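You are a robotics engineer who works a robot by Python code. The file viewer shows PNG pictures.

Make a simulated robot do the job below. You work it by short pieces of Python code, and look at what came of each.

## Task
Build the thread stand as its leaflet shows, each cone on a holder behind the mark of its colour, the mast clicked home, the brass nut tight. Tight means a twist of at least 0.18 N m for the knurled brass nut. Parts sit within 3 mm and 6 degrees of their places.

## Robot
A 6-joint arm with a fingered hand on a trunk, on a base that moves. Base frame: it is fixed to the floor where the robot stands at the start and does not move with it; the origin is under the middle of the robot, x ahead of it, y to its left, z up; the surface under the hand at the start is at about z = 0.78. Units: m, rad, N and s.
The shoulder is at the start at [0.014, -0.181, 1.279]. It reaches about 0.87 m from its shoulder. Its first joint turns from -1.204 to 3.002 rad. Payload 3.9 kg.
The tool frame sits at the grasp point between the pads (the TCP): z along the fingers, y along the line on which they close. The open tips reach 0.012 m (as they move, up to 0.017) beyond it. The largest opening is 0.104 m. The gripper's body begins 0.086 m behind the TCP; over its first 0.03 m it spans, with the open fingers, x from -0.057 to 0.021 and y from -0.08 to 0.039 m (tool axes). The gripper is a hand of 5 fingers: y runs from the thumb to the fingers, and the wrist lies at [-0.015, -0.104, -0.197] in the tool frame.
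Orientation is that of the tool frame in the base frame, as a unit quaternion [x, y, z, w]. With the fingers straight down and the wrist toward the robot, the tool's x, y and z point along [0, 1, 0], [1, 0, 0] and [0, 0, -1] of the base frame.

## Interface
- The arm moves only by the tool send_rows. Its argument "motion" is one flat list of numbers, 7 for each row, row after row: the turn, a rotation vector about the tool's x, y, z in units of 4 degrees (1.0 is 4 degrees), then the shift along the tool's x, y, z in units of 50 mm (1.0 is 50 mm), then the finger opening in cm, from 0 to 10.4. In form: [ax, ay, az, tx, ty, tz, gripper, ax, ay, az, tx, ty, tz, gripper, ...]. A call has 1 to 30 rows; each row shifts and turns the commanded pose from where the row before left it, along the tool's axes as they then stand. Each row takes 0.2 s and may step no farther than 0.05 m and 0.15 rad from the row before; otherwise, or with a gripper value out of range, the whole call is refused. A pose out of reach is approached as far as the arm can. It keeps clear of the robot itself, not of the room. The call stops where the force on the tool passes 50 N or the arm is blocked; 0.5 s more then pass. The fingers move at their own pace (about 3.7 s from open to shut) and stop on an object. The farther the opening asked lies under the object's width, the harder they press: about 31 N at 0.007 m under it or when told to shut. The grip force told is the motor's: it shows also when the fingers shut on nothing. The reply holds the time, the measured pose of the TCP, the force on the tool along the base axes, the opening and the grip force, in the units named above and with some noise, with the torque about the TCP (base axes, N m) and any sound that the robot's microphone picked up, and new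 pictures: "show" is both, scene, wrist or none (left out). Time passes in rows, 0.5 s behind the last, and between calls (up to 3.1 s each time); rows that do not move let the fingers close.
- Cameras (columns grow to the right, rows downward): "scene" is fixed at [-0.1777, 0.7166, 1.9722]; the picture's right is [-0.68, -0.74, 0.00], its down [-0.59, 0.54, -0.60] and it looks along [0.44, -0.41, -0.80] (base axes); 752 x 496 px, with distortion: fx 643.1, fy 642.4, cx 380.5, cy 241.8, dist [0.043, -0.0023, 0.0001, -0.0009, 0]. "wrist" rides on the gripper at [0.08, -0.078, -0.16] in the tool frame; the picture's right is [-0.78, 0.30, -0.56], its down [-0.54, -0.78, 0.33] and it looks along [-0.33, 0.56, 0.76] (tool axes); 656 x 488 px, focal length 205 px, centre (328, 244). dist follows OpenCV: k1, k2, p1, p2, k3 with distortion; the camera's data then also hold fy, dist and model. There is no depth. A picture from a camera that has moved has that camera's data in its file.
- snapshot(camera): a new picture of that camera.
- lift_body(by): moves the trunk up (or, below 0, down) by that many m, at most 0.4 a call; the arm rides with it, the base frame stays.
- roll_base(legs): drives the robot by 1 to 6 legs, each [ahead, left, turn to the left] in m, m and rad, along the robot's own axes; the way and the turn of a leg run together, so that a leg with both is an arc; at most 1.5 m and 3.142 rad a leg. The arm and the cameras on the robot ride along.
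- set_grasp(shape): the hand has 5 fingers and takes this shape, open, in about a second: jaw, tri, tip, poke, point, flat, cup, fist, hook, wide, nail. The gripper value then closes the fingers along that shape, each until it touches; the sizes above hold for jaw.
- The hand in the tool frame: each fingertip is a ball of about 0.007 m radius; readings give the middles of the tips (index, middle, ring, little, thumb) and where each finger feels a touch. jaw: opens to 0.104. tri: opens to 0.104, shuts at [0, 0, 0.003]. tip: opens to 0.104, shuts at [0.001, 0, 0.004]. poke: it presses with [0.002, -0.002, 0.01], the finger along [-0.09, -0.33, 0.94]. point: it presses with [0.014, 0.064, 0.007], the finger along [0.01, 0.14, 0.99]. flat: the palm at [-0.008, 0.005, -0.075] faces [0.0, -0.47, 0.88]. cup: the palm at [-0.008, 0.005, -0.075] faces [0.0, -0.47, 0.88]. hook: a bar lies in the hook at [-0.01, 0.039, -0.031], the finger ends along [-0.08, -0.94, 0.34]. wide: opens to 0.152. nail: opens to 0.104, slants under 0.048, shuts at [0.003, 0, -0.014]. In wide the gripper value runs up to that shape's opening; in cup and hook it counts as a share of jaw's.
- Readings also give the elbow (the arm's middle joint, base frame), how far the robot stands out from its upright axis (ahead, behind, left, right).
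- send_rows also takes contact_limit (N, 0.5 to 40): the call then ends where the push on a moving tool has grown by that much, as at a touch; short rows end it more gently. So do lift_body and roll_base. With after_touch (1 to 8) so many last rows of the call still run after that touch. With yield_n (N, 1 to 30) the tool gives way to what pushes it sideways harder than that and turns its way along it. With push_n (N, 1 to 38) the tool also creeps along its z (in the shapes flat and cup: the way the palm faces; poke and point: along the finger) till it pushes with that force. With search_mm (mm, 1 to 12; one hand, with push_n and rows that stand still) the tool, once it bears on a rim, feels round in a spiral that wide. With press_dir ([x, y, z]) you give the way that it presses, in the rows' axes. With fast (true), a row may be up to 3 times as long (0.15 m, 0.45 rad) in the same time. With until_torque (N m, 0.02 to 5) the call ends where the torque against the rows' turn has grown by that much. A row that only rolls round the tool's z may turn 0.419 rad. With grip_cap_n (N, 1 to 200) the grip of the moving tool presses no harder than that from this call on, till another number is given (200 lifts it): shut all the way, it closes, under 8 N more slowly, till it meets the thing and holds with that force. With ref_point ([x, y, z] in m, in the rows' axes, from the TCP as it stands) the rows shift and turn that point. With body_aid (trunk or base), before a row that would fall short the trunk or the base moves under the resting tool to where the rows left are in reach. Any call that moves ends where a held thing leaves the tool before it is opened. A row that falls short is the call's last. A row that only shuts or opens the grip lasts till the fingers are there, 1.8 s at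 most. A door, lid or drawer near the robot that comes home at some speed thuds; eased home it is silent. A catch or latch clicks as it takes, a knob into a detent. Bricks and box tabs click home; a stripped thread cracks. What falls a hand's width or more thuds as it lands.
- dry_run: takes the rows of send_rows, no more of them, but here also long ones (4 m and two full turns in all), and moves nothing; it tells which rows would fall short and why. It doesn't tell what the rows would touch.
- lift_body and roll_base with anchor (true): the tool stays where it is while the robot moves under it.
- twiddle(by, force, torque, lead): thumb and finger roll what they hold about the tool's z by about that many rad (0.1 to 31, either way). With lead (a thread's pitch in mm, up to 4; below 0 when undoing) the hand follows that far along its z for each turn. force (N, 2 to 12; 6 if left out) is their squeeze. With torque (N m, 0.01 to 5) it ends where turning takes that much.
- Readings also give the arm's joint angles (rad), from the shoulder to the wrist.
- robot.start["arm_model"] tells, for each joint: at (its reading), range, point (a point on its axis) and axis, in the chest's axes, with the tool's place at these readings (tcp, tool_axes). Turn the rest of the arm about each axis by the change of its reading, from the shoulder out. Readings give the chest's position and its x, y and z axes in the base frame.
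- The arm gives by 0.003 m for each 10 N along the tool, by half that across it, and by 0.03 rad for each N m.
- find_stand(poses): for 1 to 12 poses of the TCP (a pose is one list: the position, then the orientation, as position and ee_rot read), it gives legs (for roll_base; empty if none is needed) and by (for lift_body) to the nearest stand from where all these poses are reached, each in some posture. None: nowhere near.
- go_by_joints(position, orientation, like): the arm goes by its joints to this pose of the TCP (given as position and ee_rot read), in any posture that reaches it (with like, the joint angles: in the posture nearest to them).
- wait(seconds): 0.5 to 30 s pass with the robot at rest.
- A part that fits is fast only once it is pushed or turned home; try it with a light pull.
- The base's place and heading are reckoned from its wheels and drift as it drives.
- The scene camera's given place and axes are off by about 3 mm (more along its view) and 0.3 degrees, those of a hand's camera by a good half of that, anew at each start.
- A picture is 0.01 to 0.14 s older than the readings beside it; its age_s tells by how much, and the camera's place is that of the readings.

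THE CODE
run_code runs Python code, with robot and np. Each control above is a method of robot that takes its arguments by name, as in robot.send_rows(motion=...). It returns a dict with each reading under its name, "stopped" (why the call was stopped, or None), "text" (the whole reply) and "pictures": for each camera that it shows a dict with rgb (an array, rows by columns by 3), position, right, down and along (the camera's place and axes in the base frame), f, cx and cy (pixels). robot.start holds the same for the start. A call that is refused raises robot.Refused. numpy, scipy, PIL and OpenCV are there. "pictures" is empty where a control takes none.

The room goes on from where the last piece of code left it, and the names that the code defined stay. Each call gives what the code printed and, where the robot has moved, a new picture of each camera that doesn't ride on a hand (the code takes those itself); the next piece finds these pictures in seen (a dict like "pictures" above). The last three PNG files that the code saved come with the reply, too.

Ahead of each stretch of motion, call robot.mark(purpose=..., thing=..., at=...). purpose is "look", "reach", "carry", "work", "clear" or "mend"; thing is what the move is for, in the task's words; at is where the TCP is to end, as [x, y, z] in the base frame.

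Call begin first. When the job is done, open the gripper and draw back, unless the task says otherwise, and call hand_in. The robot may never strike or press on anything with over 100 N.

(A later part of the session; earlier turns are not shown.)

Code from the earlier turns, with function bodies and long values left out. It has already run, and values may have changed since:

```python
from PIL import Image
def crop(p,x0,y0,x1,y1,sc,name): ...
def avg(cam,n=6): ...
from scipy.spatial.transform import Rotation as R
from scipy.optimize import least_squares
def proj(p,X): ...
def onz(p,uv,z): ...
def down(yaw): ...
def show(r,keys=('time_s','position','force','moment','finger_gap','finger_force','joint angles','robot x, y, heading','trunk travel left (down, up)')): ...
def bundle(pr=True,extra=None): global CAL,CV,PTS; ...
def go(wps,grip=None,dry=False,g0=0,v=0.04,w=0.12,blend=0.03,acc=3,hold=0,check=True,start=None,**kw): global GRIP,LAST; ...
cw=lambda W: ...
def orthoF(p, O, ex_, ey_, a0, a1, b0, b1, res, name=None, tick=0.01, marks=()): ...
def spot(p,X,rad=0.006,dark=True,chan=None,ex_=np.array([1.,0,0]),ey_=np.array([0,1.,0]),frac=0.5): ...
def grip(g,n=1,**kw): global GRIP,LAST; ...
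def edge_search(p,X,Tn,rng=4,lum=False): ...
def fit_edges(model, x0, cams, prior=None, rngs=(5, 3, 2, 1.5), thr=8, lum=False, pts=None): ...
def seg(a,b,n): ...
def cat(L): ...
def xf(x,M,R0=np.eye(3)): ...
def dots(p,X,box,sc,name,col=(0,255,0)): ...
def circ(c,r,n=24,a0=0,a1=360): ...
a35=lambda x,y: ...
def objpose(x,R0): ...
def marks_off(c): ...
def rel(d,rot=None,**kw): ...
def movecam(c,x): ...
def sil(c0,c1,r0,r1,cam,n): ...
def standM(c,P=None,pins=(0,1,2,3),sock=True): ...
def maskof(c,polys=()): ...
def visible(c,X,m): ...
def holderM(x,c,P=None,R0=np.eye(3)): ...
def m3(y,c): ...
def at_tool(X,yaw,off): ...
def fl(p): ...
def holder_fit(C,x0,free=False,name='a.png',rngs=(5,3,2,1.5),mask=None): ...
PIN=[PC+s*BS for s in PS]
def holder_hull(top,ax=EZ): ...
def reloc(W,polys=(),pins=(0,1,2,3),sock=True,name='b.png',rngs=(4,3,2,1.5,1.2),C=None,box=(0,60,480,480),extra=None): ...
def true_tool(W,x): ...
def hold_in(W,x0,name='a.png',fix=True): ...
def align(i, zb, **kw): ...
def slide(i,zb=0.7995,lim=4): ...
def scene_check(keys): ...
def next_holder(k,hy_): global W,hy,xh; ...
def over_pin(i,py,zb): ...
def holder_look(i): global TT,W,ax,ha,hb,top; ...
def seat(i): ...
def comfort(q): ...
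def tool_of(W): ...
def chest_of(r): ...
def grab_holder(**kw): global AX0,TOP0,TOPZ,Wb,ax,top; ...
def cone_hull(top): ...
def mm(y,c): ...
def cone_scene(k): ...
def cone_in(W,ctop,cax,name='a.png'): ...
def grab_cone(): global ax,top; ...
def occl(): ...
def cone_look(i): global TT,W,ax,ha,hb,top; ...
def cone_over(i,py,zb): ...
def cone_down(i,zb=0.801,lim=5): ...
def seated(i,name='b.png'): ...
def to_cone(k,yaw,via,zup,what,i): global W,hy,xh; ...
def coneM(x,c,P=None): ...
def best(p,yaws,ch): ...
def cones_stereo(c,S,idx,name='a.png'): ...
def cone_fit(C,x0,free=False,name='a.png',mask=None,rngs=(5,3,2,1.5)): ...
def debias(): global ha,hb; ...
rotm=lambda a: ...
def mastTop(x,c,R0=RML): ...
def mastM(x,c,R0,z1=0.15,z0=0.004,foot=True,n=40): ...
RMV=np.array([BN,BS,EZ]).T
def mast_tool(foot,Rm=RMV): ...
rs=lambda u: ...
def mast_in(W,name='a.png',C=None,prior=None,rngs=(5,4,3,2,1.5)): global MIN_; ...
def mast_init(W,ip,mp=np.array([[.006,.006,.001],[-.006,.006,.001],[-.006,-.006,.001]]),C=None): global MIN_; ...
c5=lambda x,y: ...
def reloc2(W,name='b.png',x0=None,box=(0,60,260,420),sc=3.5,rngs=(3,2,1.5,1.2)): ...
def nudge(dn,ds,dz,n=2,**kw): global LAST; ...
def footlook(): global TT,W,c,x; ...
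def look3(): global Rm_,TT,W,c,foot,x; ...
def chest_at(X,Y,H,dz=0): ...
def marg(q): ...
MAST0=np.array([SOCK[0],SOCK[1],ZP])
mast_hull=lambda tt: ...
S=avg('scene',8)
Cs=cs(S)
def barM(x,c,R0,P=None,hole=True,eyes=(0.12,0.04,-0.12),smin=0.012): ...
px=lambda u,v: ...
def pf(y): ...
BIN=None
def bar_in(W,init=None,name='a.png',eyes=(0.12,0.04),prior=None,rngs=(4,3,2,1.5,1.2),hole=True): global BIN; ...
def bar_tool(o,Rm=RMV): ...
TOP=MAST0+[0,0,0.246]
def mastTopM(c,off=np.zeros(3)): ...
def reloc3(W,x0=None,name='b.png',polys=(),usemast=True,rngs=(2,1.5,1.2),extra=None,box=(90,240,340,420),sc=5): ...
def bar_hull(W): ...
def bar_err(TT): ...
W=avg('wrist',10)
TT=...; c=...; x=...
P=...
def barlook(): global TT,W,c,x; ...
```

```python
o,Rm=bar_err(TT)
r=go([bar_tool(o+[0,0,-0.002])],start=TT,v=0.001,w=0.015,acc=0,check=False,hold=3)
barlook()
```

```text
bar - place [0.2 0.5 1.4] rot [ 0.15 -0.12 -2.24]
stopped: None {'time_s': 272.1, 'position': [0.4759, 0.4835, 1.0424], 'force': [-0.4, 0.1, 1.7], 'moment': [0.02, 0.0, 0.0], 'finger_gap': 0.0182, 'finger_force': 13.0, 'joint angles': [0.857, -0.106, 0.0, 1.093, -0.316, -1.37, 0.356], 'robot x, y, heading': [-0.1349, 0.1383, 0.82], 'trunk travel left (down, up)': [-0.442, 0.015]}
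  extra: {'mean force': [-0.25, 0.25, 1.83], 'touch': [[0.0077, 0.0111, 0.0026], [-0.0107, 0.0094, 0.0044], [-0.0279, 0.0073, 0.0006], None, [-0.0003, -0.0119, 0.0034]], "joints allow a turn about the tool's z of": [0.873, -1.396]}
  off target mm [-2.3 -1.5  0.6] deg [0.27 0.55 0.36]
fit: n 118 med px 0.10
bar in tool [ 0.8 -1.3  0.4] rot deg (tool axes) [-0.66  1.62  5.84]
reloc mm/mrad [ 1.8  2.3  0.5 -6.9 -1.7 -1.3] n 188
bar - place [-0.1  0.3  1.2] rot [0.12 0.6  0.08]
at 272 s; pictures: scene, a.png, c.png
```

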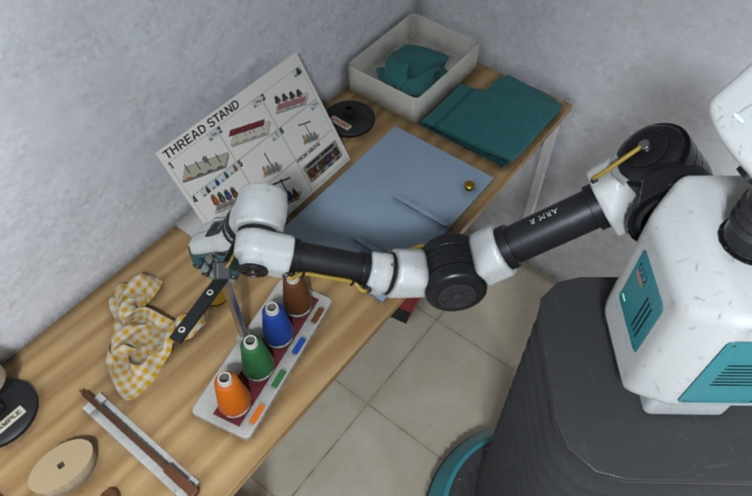

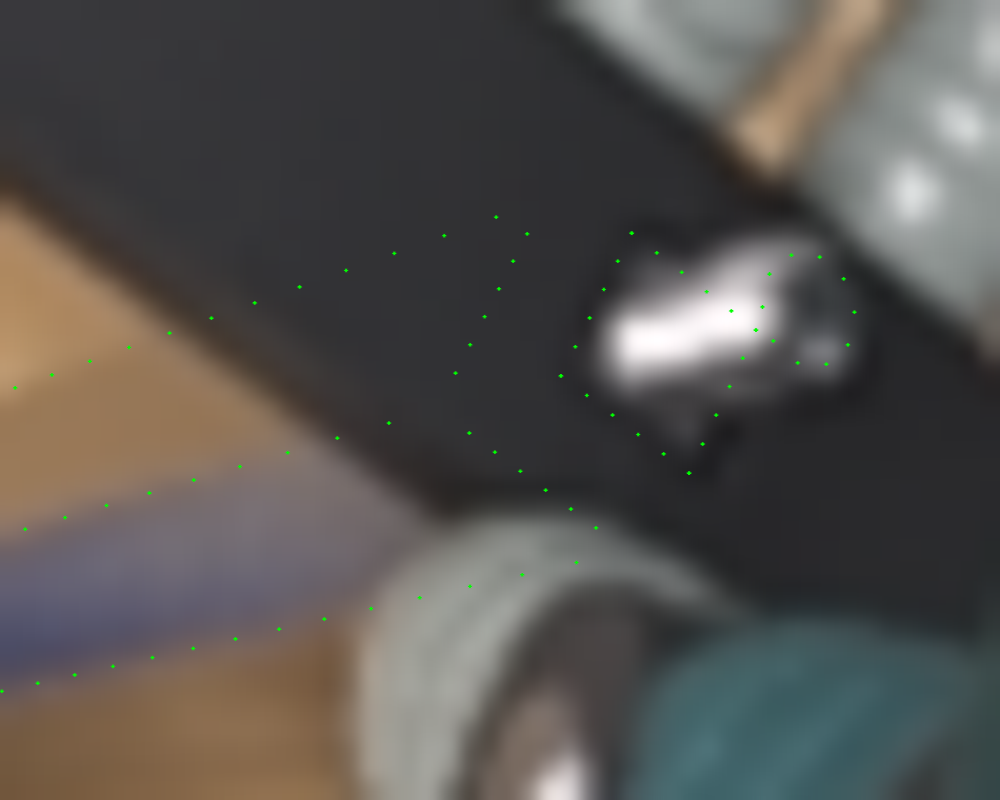

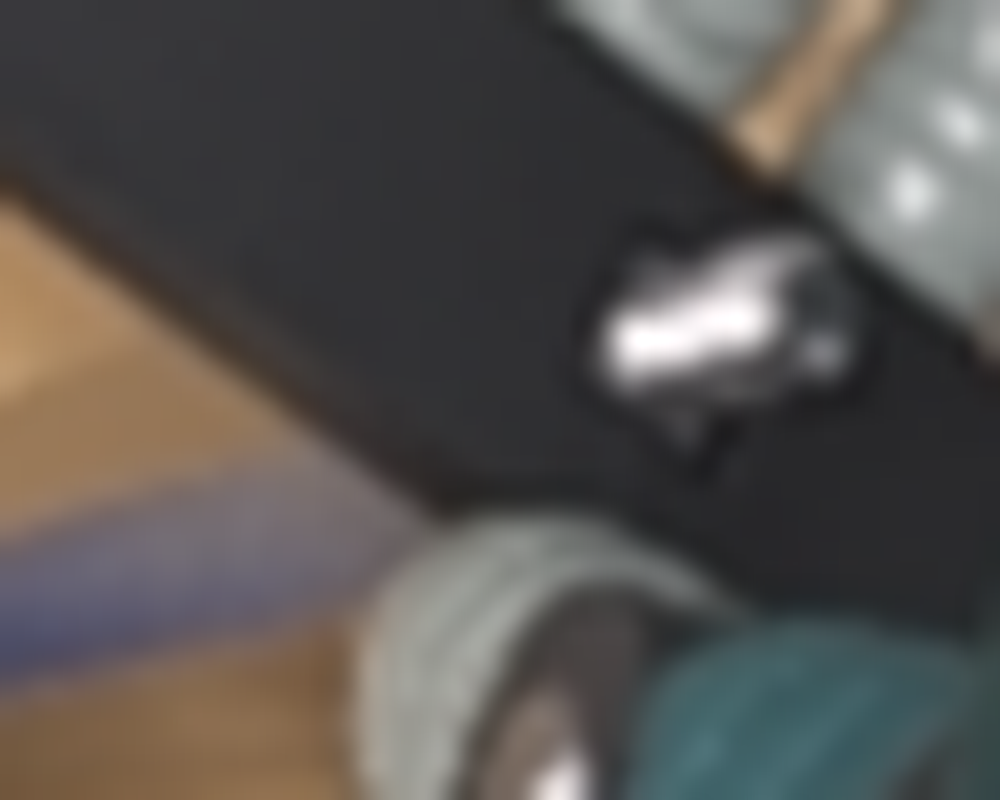

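```python
WM2=c; BARTOP=bar_err(TT)[0]
NUT=PTS['nut'].copy()
p0,R0=TT
for yw in (-40,-60,-75):
    wps=[(p0+[0,0,0.055],R0),(np.array([0.485,0.29,1.095]),15),(np.array([0.50,0.08,0.92]),-20),(np.array([NUT[0]+0.004,NUT[1]+0.02,0.853]),yw),(np.array([NUT[0],NUT[1],0.835]),yw)]
    go(wps,start=TT,dry=True,blend=0.05)
```

```text
bar - place [-0.1  0.3  1.2] rot [0.12 0.6  0.08]
rows 23 err 0.0017 min [-1.05 -0.11  0.    1.07 -0.32 -1.76  0.32] max [ 0.91  1.4   0.    1.85  0.34 -0.9   2.42] dq 0.28 end [-0.93  1.22  0.    1.63  0.28 -0.9   2.24]
would fall short: row 21 (row 21: the arm can't take that pose from this posture; short by 0.01 m and 0.017 rad; another posture of the arm reaches the last pose; with body_aid the robot looks for a place from which the rows are in reach)
fingertips at the last pose, as now bent (base frame): [[0.472, -0.175, 0.826], [0.459, -0.188, 0.825], [0.447, -0.2, 0.828], [0.438, -0.211, 0.84], [0.443, -0.159, 0.826]]
rows 23 err 0.0000 min [-0.66 -0.11  0.    1.07 -0.32 -1.76  0.32] max [ 0.91  1.11  0.    1.85  0.43 -1.23  2.23] dq 0.17 end [-0.66  1.07  0.    1.59  0.41 -1.23  2.21]
every row is in reach
fingertips at the last pose, as now bent (base frame): [[0.469, -0.181, 0.826], [0.453, -0.189, 0.825], [0.437, -0.195, 0.828], [0.425, -0.203, 0.84], [0.448, -0.156, 0.826]]
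rows 25 err 0.0000 min [-0.49 -0.11  0.    1.07 -0.32 -1.76  0.32] max [ 0.91  1.01  0.    1.85  0.47 -1.37  2.28] dq 0.15 end [-0.49  0.99  0.    1.52  0.46 -1.43  2.27]
every row is in reach
fingertips at the last pose, as now bent (base frame): [[0.466, -0.184, 0.826], [0.448, -0.188, 0.825], [0.431, -0.19, 0.829], [0.418, -0.194, 0.841], [0.452, -0.154, 0.826]]
at 272 s; pictures: scene
```

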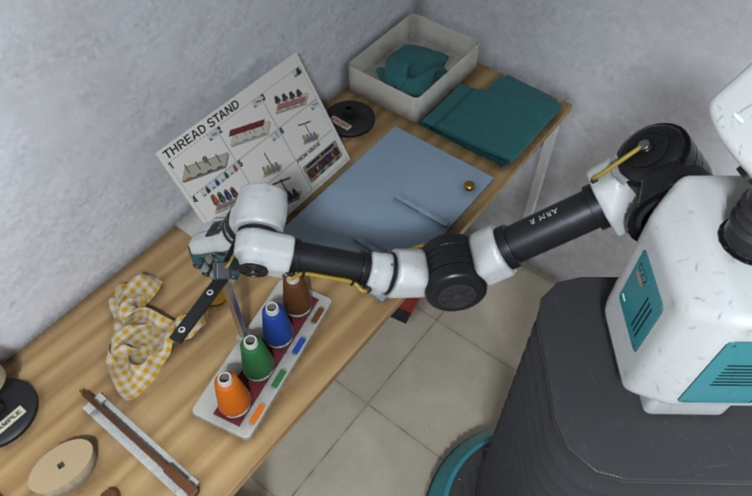

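```python
robot.mark(purpose='clear',thing='guide bar',at=[float(v) for v in p0+[0,0,0.055]])
r=grip(5.0,1)
W=avg('wrist',6); bar_in(W,name=None,hole=False); c,x=reloc3(W,x0=x,polys=[bar_hull(W)],usemast=False,name=None); TT=true_tool(W,x); bar_err(TT)
p0,R0=TT; NY=-70
if r['finger_gap']>0.04:
    robot.mark(purpose='reach',thing='brass nut',at=[float(NUT[0]),float(NUT[1]),0.80])
    wps=[(p0+[0,0,0.06],R0),(np.array([0.485,0.29,1.10]),15),(np.array([0.50,0.08,0.92]),-24),(np.array([NUT[0]+0.004,NUT[1]+0.02,0.855]),NY),(np.array([NUT[0],NUT[1],0.838]),NY)]
    r=go(wps,start=TT,blend=0.04)
    if r and not r['stopped']:
        r=robot.set_grasp(shape='tip'); LAST=r; GRIP=10.4; show(r); print(r['fingertips'])
        W=avg('wrist',10); Image.fromarray(W['rgb']).resize((1312,976),Image.BICUBIC).save('a.png')
        u=proj(cw(W),NUT); crop(W,int(u[0]-30),int(u[1]-25),int(u[0]+30),int(u[1]+25),16,'b.png')
```

```text
stopped: None {'time_s': 273.4, 'position': [0.4752, 0.4847, 1.0396], 'force': [-0.2, -0.3, -0.4], 'moment': [-0.02, 0.01, 0.03], 'finger_gap': 0.049, 'finger_force': 0.0, 'joint angles': [0.853, -0.106, 0.0, 1.093, -0.316, -1.368, 0.356], 'robot x, y, heading': [-0.1349, 0.1383, 0.82], 'trunk travel left (down, up)': [-0.442, 0.015]}
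  extra: {'mean force': [-0.06, 0.27, 0.88], "joints allow a turn about the tool's z of": [0.873, -1.396]}
  tips [[0.006, 0.0319, 0.0041], [-0.0109, 0.0316, 0.0042], [-0.0285, 0.0337, 0.0017], [-0.0431, 0.0325, -0.0129], [-0.0001, -0.0329, 0.0034]]
fit: n 118 med px 0.10
bar in tool [ 1.  -1.5 -1.3] rot deg (tool axes) [-1.43  1.49  5.92]
reloc mm/mrad [ 0.1 -0.6 -0.1 -2.5 -1.3 -0.9] n 152
bar - place [-1.3 -0.6  1.4] rot [ 0.18 -0.31  0.05]
rows 24 err 0.0001 min [-0.56 -0.11  0.    1.08 -0.32 -1.77  0.32] max [ 0.91  1.05  0.    1.85  0.47 -1.37  2.27] dq 0.15 end [-0.56  1.03  0.    1.56  0.46 -1.37  2.26]
stopped: None {'time_s': 279.3, 'position': [0.4571, -0.1697, 0.8352], 'force': [0.1, 1.1, -0.1], 'moment': [0.01, 0.01, -0.01], 'finger_gap': 0.049, 'finger_force': 0.1, 'joint angles': [-0.576, 1.04, 0.0, 1.588, 0.454, -1.381, 2.288], 'robot x, y, heading': [-0.1349, 0.1383, 0.82], 'trunk travel left (down, up)': [-0.442, 0.015]}
  extra: {"joints allow a turn about the tool's z of": [1.571, -0.524]}
  off target mm [ 0.8  0.6 -2.3] deg [ 0.03 -0.22 -0.1 ]
stopped: None {'time_s': 280.2, 'position': [0.457, -0.1696, 0.8351], 'force': [0.7, 0.1, -0.1], 'moment': [-0.01, -0.03, 0.04], 'finger_gap': 0.0954, 'finger_force': 0.2, 'joint angles': [-0.576, 1.04, 0.0, 1.588, 0.454, -1.379, 2.288], 'robot x, y, heading': [-0.1349, 0.1383, 0.82], 'trunk travel left (down, up)': [-0.442, 0.015]}
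[[0.0013, 0.056, 0.0035], [-0.0094, -0.0043, -0.0424], [-0.0259, -0.007, -0.0527], [-0.0362, -0.0088, -0.056], [-0.0001, -0.0602, 0.0013]]
at 280 s; pictures: scene, a.png, b.png
```

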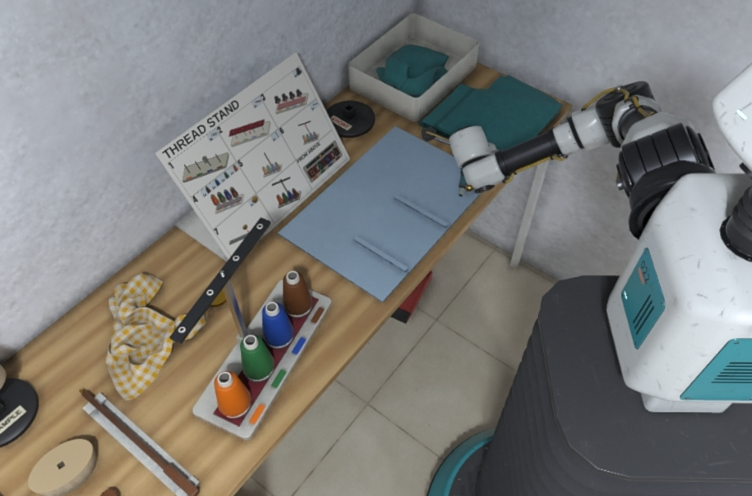

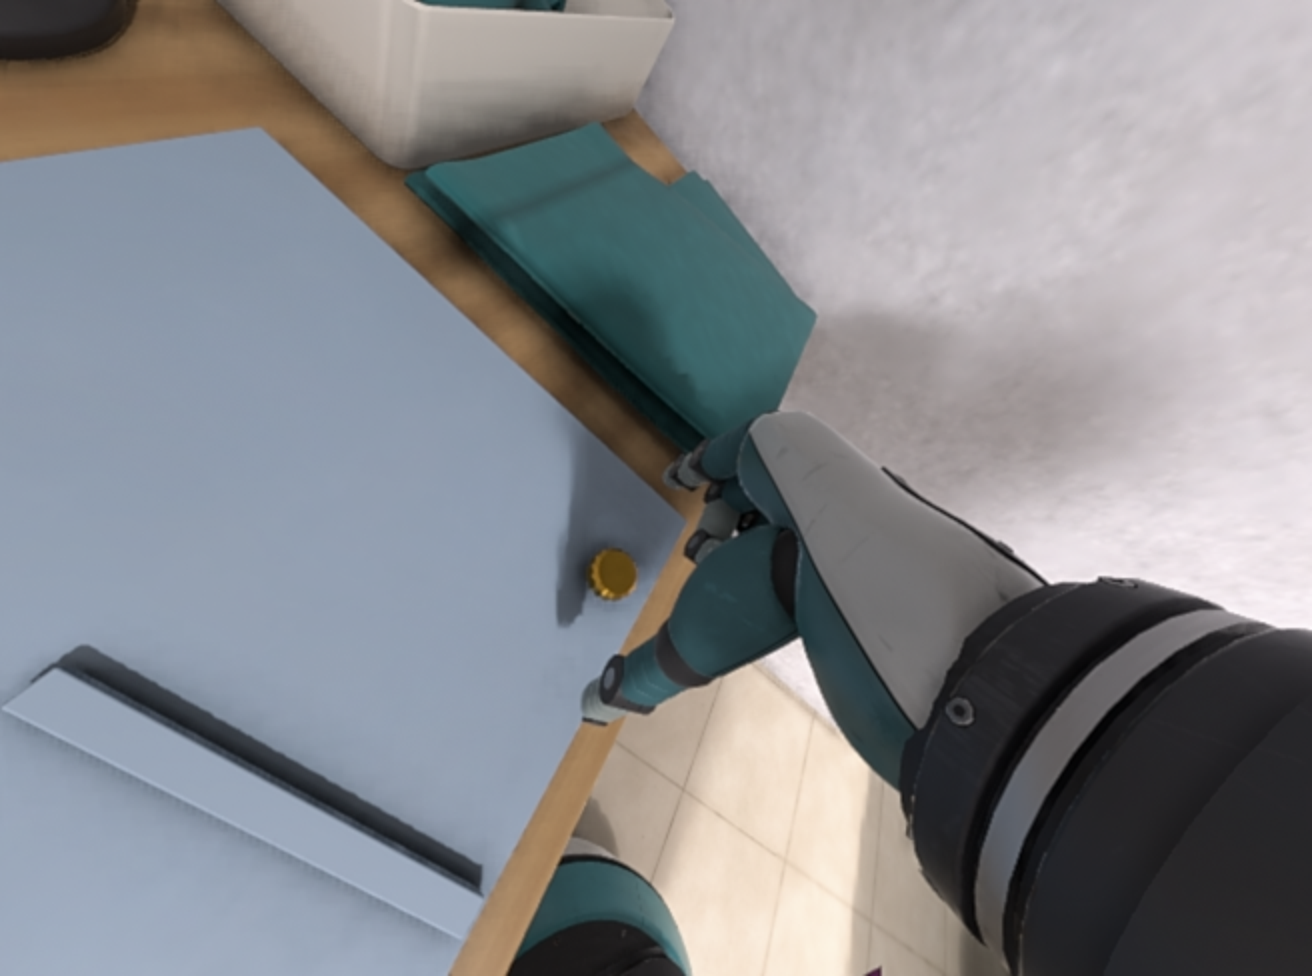

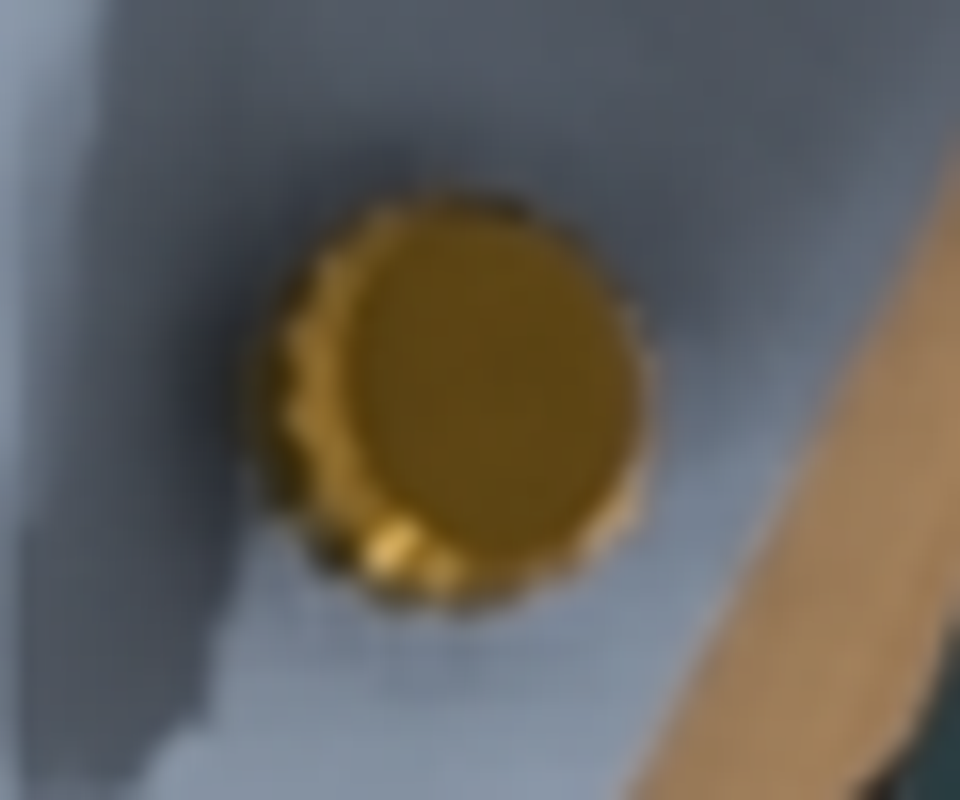

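```python
C=cw(W); t=tool_of(W); WN1=W
u=proj(C,NUT); u0=np.array([int(u[0]-30),int(u[1]-25)])
top=onz(C,u0+np.array([493,387])/16,0.8017); print(top)
NP=dict(r1=0.0105,r2=0.0125,hb=0.011)
def nutM(x,c,R0,P=None):
    P=P or NP; Rm=R.from_rotvec(x[3:6]).as_matrix()@R0; cam=Rm.T@(c['position']-x[:3]); a0=np.arctan2(cam[1],cam[0])
    def arc(r,z,a,b,n): A=np.linspace(a,b,n); return np.c_[r*np.cos(A),r*np.sin(A),np.full(n,z)],np.c_[-np.sin(A),np.cos(A),np.zeros(n)]
    return xf(x,cat([arc(P['r1'],0,0,2*np.pi*31/32,32),arc(P['r2'],-P['hb'],a0-1.4,a0+1.4,16)]),R0)
ks=['r1','r2','hb']
y=fit_edges(lambda y,c:nutM(y[:6],c,np.eye(3),dict(zip(ks,y[6:]))),np.r_[top,0,0,0,[NP[k] for k in ks]],[C],prior=np.array([.002,.002,1e-5,1e-5,1e-5,1e-5,.001,.001,.003]),rngs=(1.5,1.2,1.0),thr=4)
print(y*1000); dots(C,nutM(y[:6],C,np.eye(3),dict(zip(ks,y[6:])))[0],(u0[0],u0[1],u0[0]+60,u0[1]+50),16,'a.png')
print('nut top in tool',t[1].T@(y[:3]-t[0])*1000, t[0])
print('scene', onz(Cs,spot(Cs,NUT,rad=0.02,dark=False,chan=(1,0,-1))[1],0.7965))
crop(S,455,172,485,200,28,'b.png')
# leaflet drawing of the nut
orthoF(C,np.array([y[0],y[1],0.8017]),np.array([1.,0,0]),np.array([0,1.,0]),-0.025,0.025,-0.025,0.025,0.00007,'c.png');
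```

```text
[ 0.4594 -0.1719  0.8017]
fit: n 43 med px 0.08
[ 459.3985 -172.0543  801.7       0.        0.        0.       11.295    13.7209    8.6947]
nut top in tool [-0.959   2.4789 33.8908] [ 0.4593 -0.1694  0.8356]
scene [ 0.4464 -0.175   0.7965]
at 280 s; pictures: a.png, b.png, c.png
```

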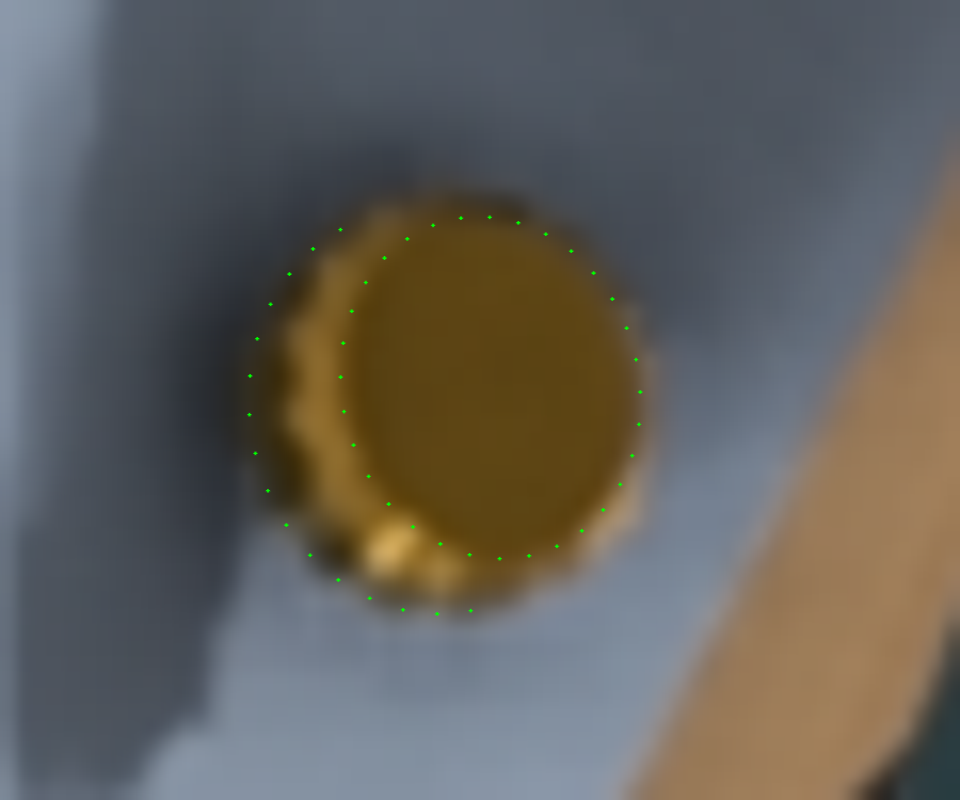

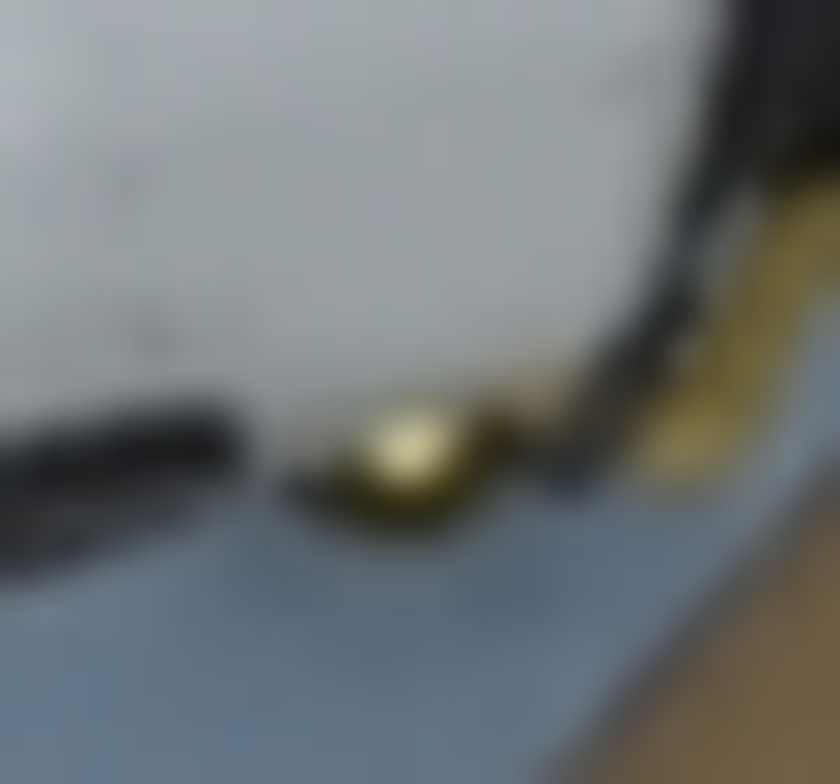

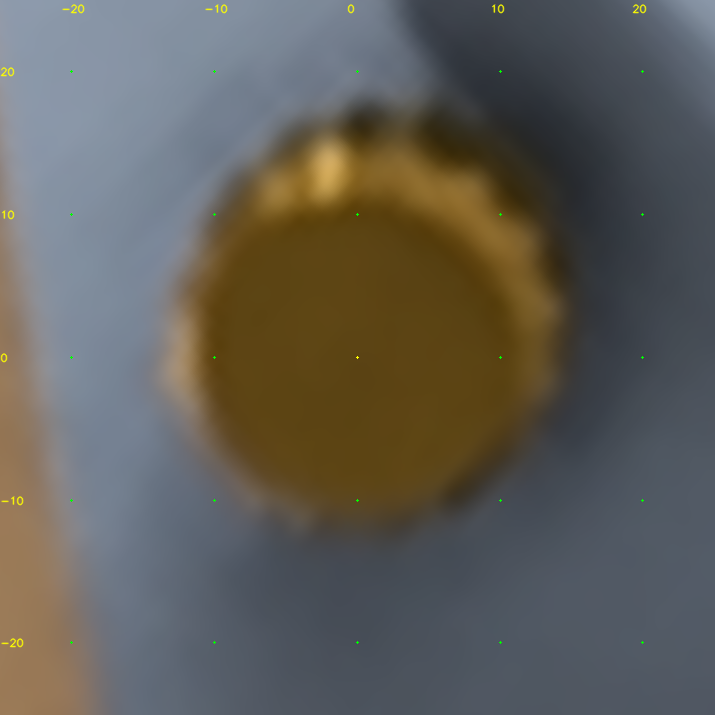

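```python
NP=dict(zip(ks,y[6:])); NUT=y[:3].copy(); Rt=down(NY); pt=NUT-Rt@np.array([0.0006,-0.0008,-0.0005])
r=go([(pt+[0,0,0.018],Rt),(pt,Rt)],start=t,v=0.0045,acc=1,blend=0.005,grip=3.9,check=False,contact_limit=4); print(r['fingertips'])
def nut_in(W,init=None,name='a.png',prior=(.002,.002,.001,.001,.001,1e-5),rngs=(3,2,1.5,1.2,1.0)):
    global NIN
    C=cw(W); t=tool_of(W); b=init or NIN; o=t[0]+t[1]@b[0]; Ro=t[1]@b[1]
    y=fit_edges(lambda y,c:nutM(y,c,Ro),np.r_[o,0,0,0],[C],prior=np.array(prior),rngs=rngs,thr=4)
    o2,R2=objpose(y,Ro); NIN=(t[1].T@(o2-t[0]),t[1].T@R2)
    print('nut top in tool',(NIN[0]*1000).round(1),'axis',NIN[1][:,2].round(3),'world',o2)
    u=proj(C,o2).astype(int)
    if name: dots(C,nutM(y,C,Ro)[0],(u[0]-35,u[1]-35,u[0]+35,u[1]+35),13,name)
W=avg('wrist',10); t=tool_of(W); print(t[0]); nut_in(W,init=(t[1].T@(NUT-t[0]),t[1].T),prior=(.002,.002,1e-5,1e-5,1e-5,1e-5),rngs=(2,1.5,1.2,1.0))
```

```text
stopped: None {'time_s': 282.5, 'position': [0.4568, -0.1744, 0.8015], 'force': [-0.4, 0.3, 0.9], 'moment': [0.0, 0.0, -0.01], 'finger_gap': 0.0382, 'finger_force': 0.0, 'joint angles': [-0.447, 0.885, 0.0, 1.443, 0.318, -1.351, 2.169], 'robot x, y, heading': [-0.1349, 0.1383, 0.82], 'trunk travel left (down, up)': [-0.442, 0.015]}
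  extra: {"joints allow a turn about the tool's z of": [1.222, -1.222]}
  off target mm [0.2 0.1 0.6] deg [ 0.01 -0.34 -0.09]
[[-0.0004, 0.0268, 0.0041], [-0.0089, -0.0034, -0.0469], [-0.0243, -0.0069, -0.0546], [-0.0359, -0.0079, -0.0619], [0.0001, -0.0273, 0.0034]]
[ 0.4593 -0.1729  0.8018]
fit: n 45 med px 0.16
nut top in tool [ 0.7 -1.7  0.1] axis [ 0.006  0.002 -1.   ] world [ 0.4594 -0.1711  0.8017]
at 283 s; pictures: scene, a.png
```

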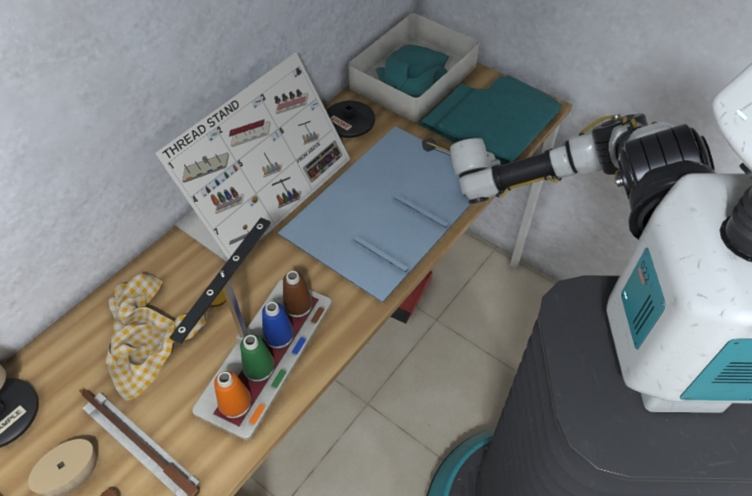

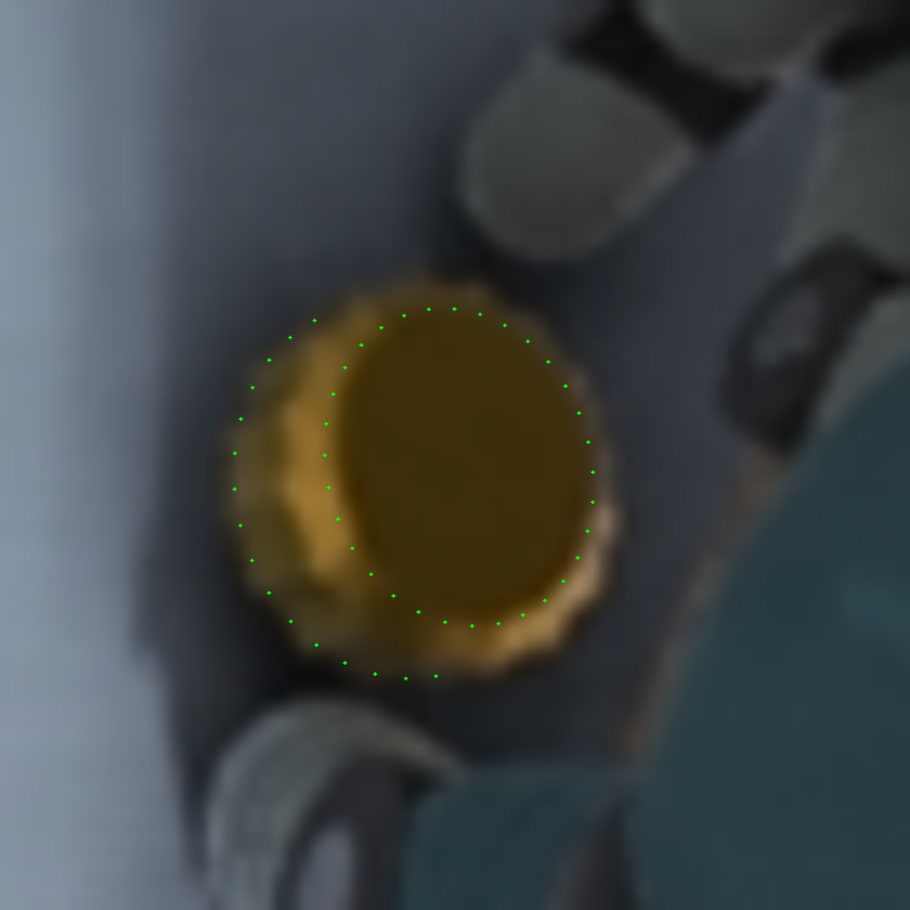

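```python
r=robot.send_rows(motion=[0,0,0,0.0004/0.05,-0.001/0.05,0.0016/0.05,3.3]+[0,0,0,0,0,0,3.3]*2); LAST=r; GRIP=3.3; show(r); print(r['fingertips'])
W=avg('wrist',10); t=tool_of(W); print(t[0]); nut_in(W,init=(t[1].T@(np.array([0.4594,-0.1711,0.8017])-t[0]),t[1].T),prior=(.002,.002,1e-5,1e-5,1e-5,1e-5),rngs=(2,1.5,1.2,1.0)); WN2=W
if r['mean force'][2]<2 and abs(NIN[0][0])<0.0015:
    r=grip(0.0,1,grip_cap_n=9)
    W=avg('wrist',10); nut_in(W,name='b.png',prior=(.002,.002,1e-5,1e-5,1e-5,1e-5),rngs=(2,1.5,1.2,1.0)); WN3=W
```

```text
stopped: None {'time_s': 283.6, 'position': [0.4564, -0.1723, 0.8001], 'force': [1.0, 1.0, 2.3], 'moment': [-0.03, -0.05, -0.01], 'finger_gap': 0.0307, 'finger_force': 0.1, 'joint angles': [-0.44, 0.878, 0.0, 1.44, 0.311, -1.351, 2.164], 'robot x, y, heading': [-0.1349, 0.1383, 0.82], 'trunk travel left (down, up)': [-0.442, 0.015]}
  extra: {'mean force': [-0.03, 0.26, 1.25], 'touch': [[0.0039, 0.0248, 0.0113], None, None, None, [0.0043, -0.0284, 0.0124]], "joints allow a turn about the tool's z of": [1.222, -1.222]}
[[0.0002, 0.0231, 0.0038], [-0.0089, -0.0039, -0.047], [-0.0243, -0.0069, -0.0546], [-0.0367, -0.0077, -0.0616], [-0.0004, -0.0242, 0.0027]]
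[ 0.4594 -0.174   0.8012]
fit: n 26 med px 0.20
nut top in tool [-0.3 -3.  -0.5] axis [ 0.004  0.003 -1.   ] world [ 0.4581 -0.1713  0.8017]
stopped: None {'time_s': 284.9, 'position': [0.4567, -0.1726, 0.8], 'force': [0.7, 0.7, 2.1], 'moment': [-0.07, -0.06, 0.02], 'finger_gap': 0.0212, 'finger_force': 9.0, 'joint angles': [-0.44, 0.878, 0.0, 1.438, 0.309, -1.351, 2.164], 'robot x, y, heading': [-0.1349, 0.1383, 0.82], 'trunk travel left (down, up)': [-0.442, 0.015]}
  extra: {'mean force': [-0.02, 0.39, 2.45], 'touch': [[0.0008, 0.0146, 0.0061], None, None, None, [0.0007, -0.0129, 0.0028]], "joints allow a turn about the tool's z of": [1.222, -1.222]}
  tips [[-0.0002, 0.0184, 0.0038], [-0.0088, -0.0035, -0.0531], [-0.0251, -0.0071, -0.0607], [-0.0359, -0.0081, -0.0676], [0.0, -0.018, 0.0029]]
fit: n 28 med px 0.28
nut top in tool [-0.4 -2.7 -0.5] axis [ 0.004  0.003 -1.   ] world [ 0.4584 -0.1719  0.8016]
at 285 s; pictures: scene, a.png, b.png
```

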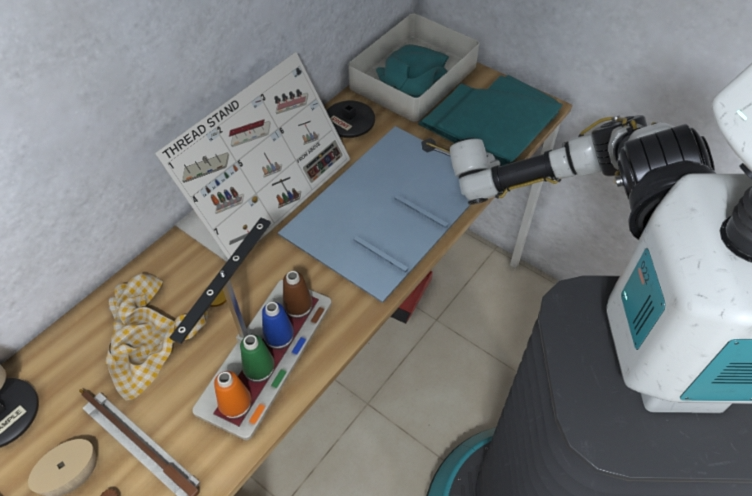

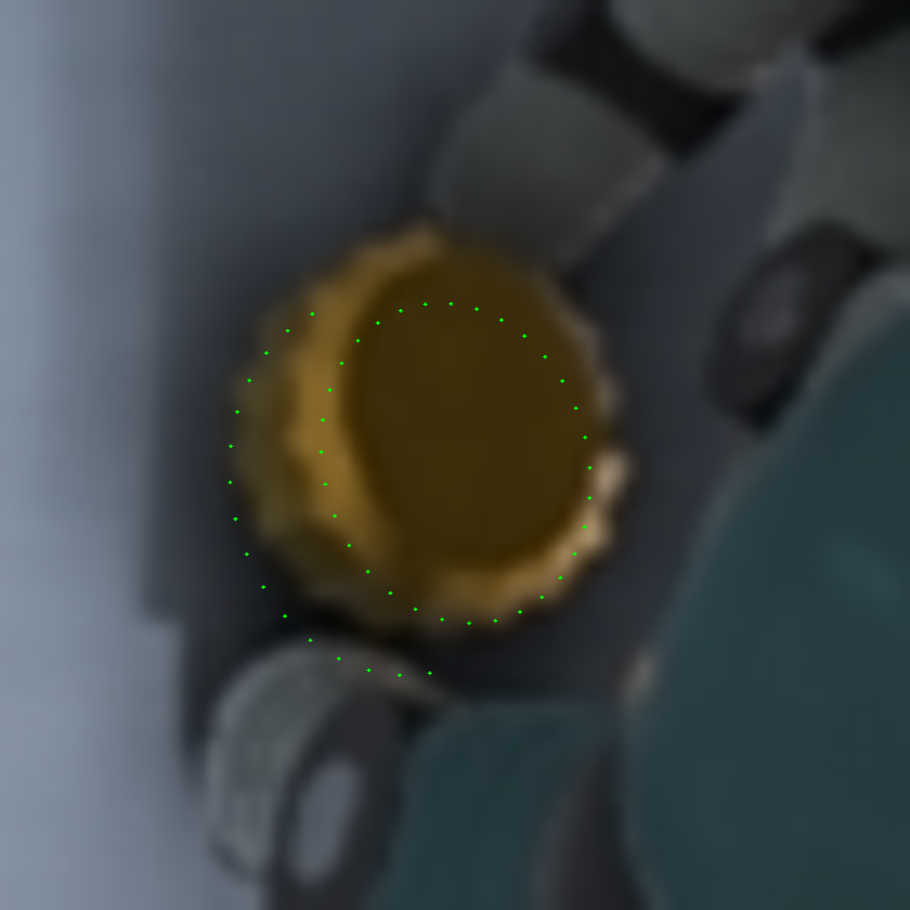

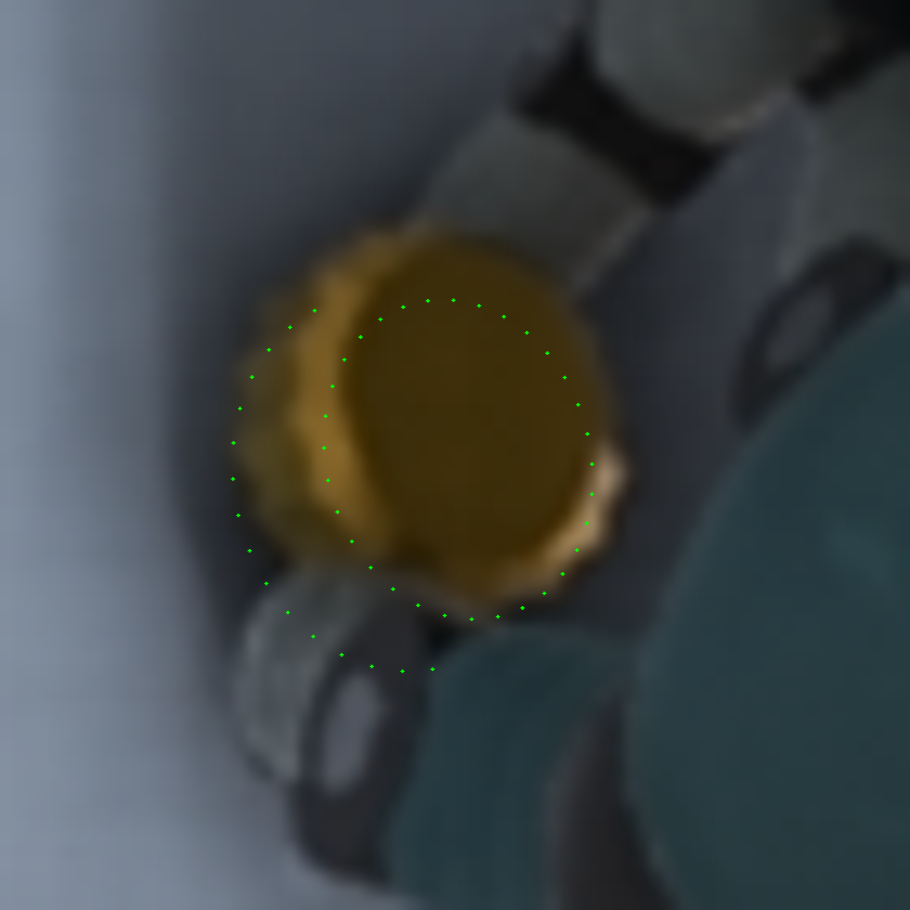

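```python
C=cw(W); t=tool_of(W); u=proj(C,t[0]+t[1]@NIN[0]).astype(int); uc=u-35+np.array([472,402])/13
ct=t[1].T@(C['position']-t[0]); d=t[1].T@(onz(C,uc,0.8)-C['position'])
for z in (0,-0.001,-0.002,-0.003,-0.004): print(z,((ct+d*(z-ct[2])/d[2])*1000).round(1))
NP['r1']=0.0109
nut_in(W,init=(ct+d*(-0.002-ct[2])/d[2],t[1].T),prior=(.002,.002,1e-5,1e-5,1e-5,1e-5),rngs=(1.2,1.0,1.0))
NIN_PICK=NIN
def nut_tool(top,yaw): 
    Rt=down(yaw); a=Rt@NIN[1][:,2]; v=np.cross(a,[0,0,1.]); Rt=R.from_rotvec(v/np.linalg.norm(v)*np.arcsin(np.linalg.norm(v))).as_matrix()@Rt
    return np.array(top)-Rt@NIN[0],Rt
STUD=MAST0+[0,0,0.258]
p0,R0=t
for yw in (22,30):
    wps=[(p0+[0,0,0.04],R0),(np.array([0.49,-0.06,0.875]),-55),(np.array([0.50,0.08,0.93]),-24),(np.array([0.485,0.28,1.10]),15),nut_tool(STUD+[0,0,0.045],yw)]
    go(wps,start=t,dry=True,blend=0.04,v=0.035)
```

```text
0 [0.1 1.6 0. ]
-0.001 [ 0.6  1.1 -1. ]
-0.002 [ 1.1  0.6 -2. ]
-0.003 [ 1.6  0.1 -3. ]
-0.004 [ 2.1 -0.4 -4. ]
fit: n 38 med px 0.10
nut top in tool [ 1.   0.3 -2. ] axis [ 0.004  0.003 -1.   ] world [ 0.4607 -0.1742  0.8031]
rows 26 err 0.0000 min [-0.57 -0.13  0.    1.13 -0.38 -1.79  0.38] max [ 0.92  1.05  0.    1.87  0.45 -1.35  2.27] dq 0.14 end [ 0.92 -0.13  0.    1.13 -0.38 -1.46  0.44]
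every row is in reach
fingertips at the last pose, as now bent (base frame): [[0.49, 0.492, 1.093], [0.473, 0.474, 1.15], [0.477, 0.458, 1.158], [0.48, 0.448, 1.164], [0.457, 0.478, 1.094]]
rows 26 err 0.0000 min [-0.57 -0.1   0.    1.17 -0.27 -1.79  0.3 ] max [ 0.91  1.05  0.    1.87  0.45 -1.35  2.27] dq 0.14 end [ 0.91 -0.1   0.    1.17 -0.27 -1.46  0.3 ]
every row is in reach
fingertips at the last pose, as now bent (base frame): [[0.489, 0.494, 1.093], [0.475, 0.475, 1.15], [0.48, 0.459, 1.158], [0.485, 0.449, 1.164], [0.458, 0.476, 1.094]]
at 285 s; pictures: scene, a.png
```

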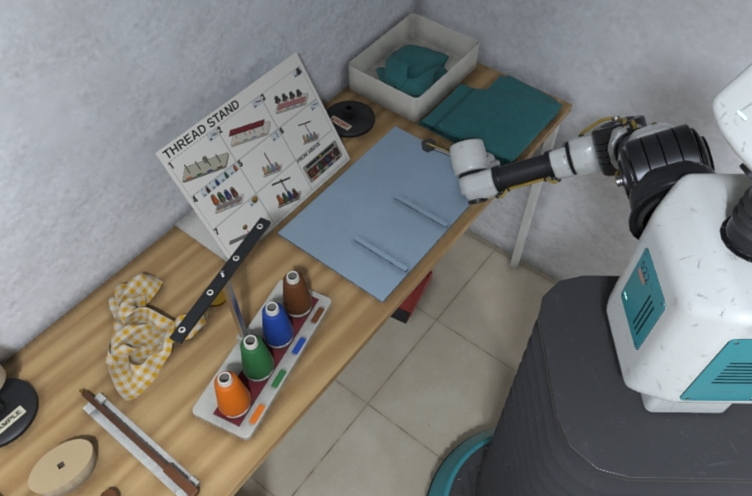

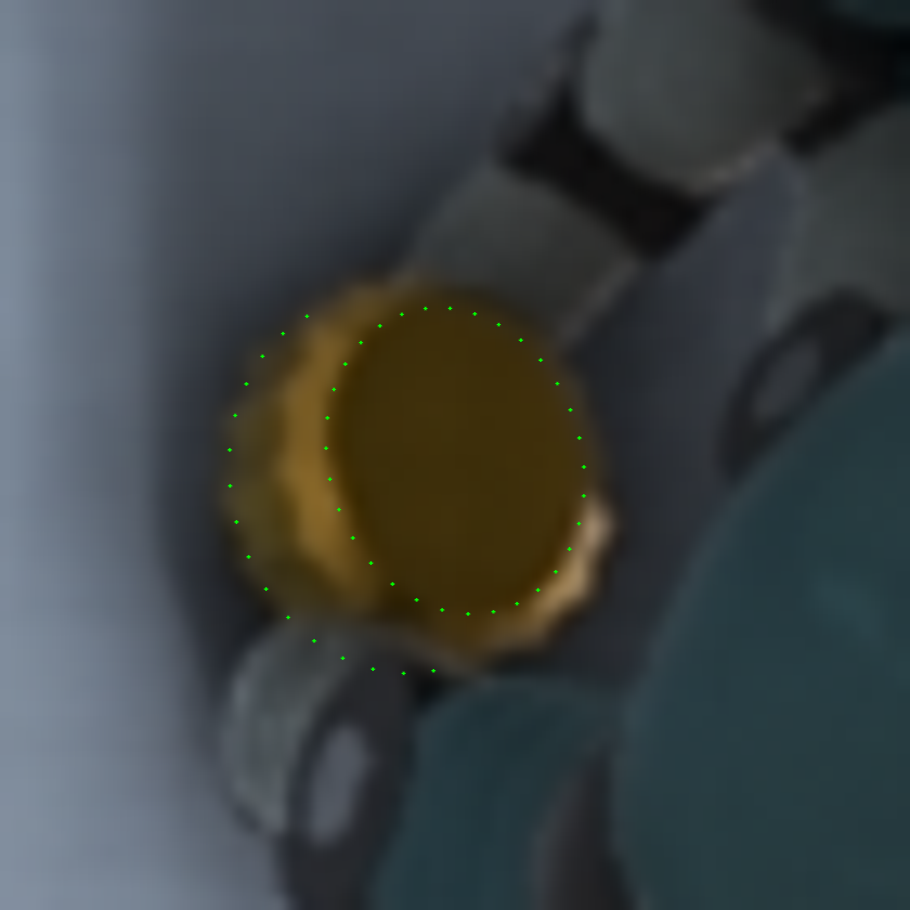

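```python
PY=35
robot.mark(purpose='carry',thing='brass nut',at=[float(v) for v in nut_tool(STUD+[0,0,0.010],PY)[0]])
wps=[(p0+[0,0,0.04],R0),(np.array([0.49,-0.06,0.875]),-55),(np.array([0.50,0.08,0.93]),-24),(np.array([0.485,0.28,1.105]),15),nut_tool(STUD+[0,0,0.042],PY)]
r=go(wps,start=t,blend=0.04,v=0.035,acc=4); print(r['fingertips'])
W=avg('wrist',10); nut_in(W,prior=(.002,.002,1e-5,1e-5,1e-5,1e-5),rngs=(1.5,1.2,1.0,1.0)); crop(W,140,170,420,420,4.5,'b.png')
```

```text
rows 27 err 0.0000 min [-0.57 -0.08  0.    1.19 -0.21 -1.8   0.22] max [ 0.9   1.04  0.    1.87  0.45 -1.35  2.27] dq 0.14 end [ 0.9  -0.08  0.    1.19 -0.21 -1.46  0.22]
stopped: None {'time_s': 290.8, 'position': [0.4758, 0.4845, 1.0933], 'force': [0.6, 1.0, -0.6], 'moment': [-0.02, -0.01, 0.02], 'finger_gap': 0.0228, 'finger_force': 8.9, 'joint angles': [0.899, -0.082, 0.0, 1.204, -0.197, -1.466, 0.215], 'robot x, y, heading': [-0.1349, 0.1383, 0.82], 'trunk travel left (down, up)': [-0.442, 0.015]}
  extra: {'touch': [[-0.0008, 0.0126, 0.0046], None, None, None, [-0.0001, -0.0134, 0.0029]], "joints allow a turn about the tool's z of": [1.222, -1.222]}
  off target mm [0.  1.5 1. ] deg [0.41 0.18 0.29]
[[-0.0002, 0.0184, 0.0038], [-0.0086, -0.0029, -0.0585], [-0.0244, -0.0044, -0.0651], [-0.0365, -0.006, -0.0708], [0.0, -0.018, 0.0029]]
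fit: n 41 med px 0.21
nut top in tool [ 0.5  1.1 -2. ] axis [ 0.004  0.003 -1.   ] world [0.4779 0.4871 1.0965]
at 291 s; pictures: scene, a.png, b.png
```

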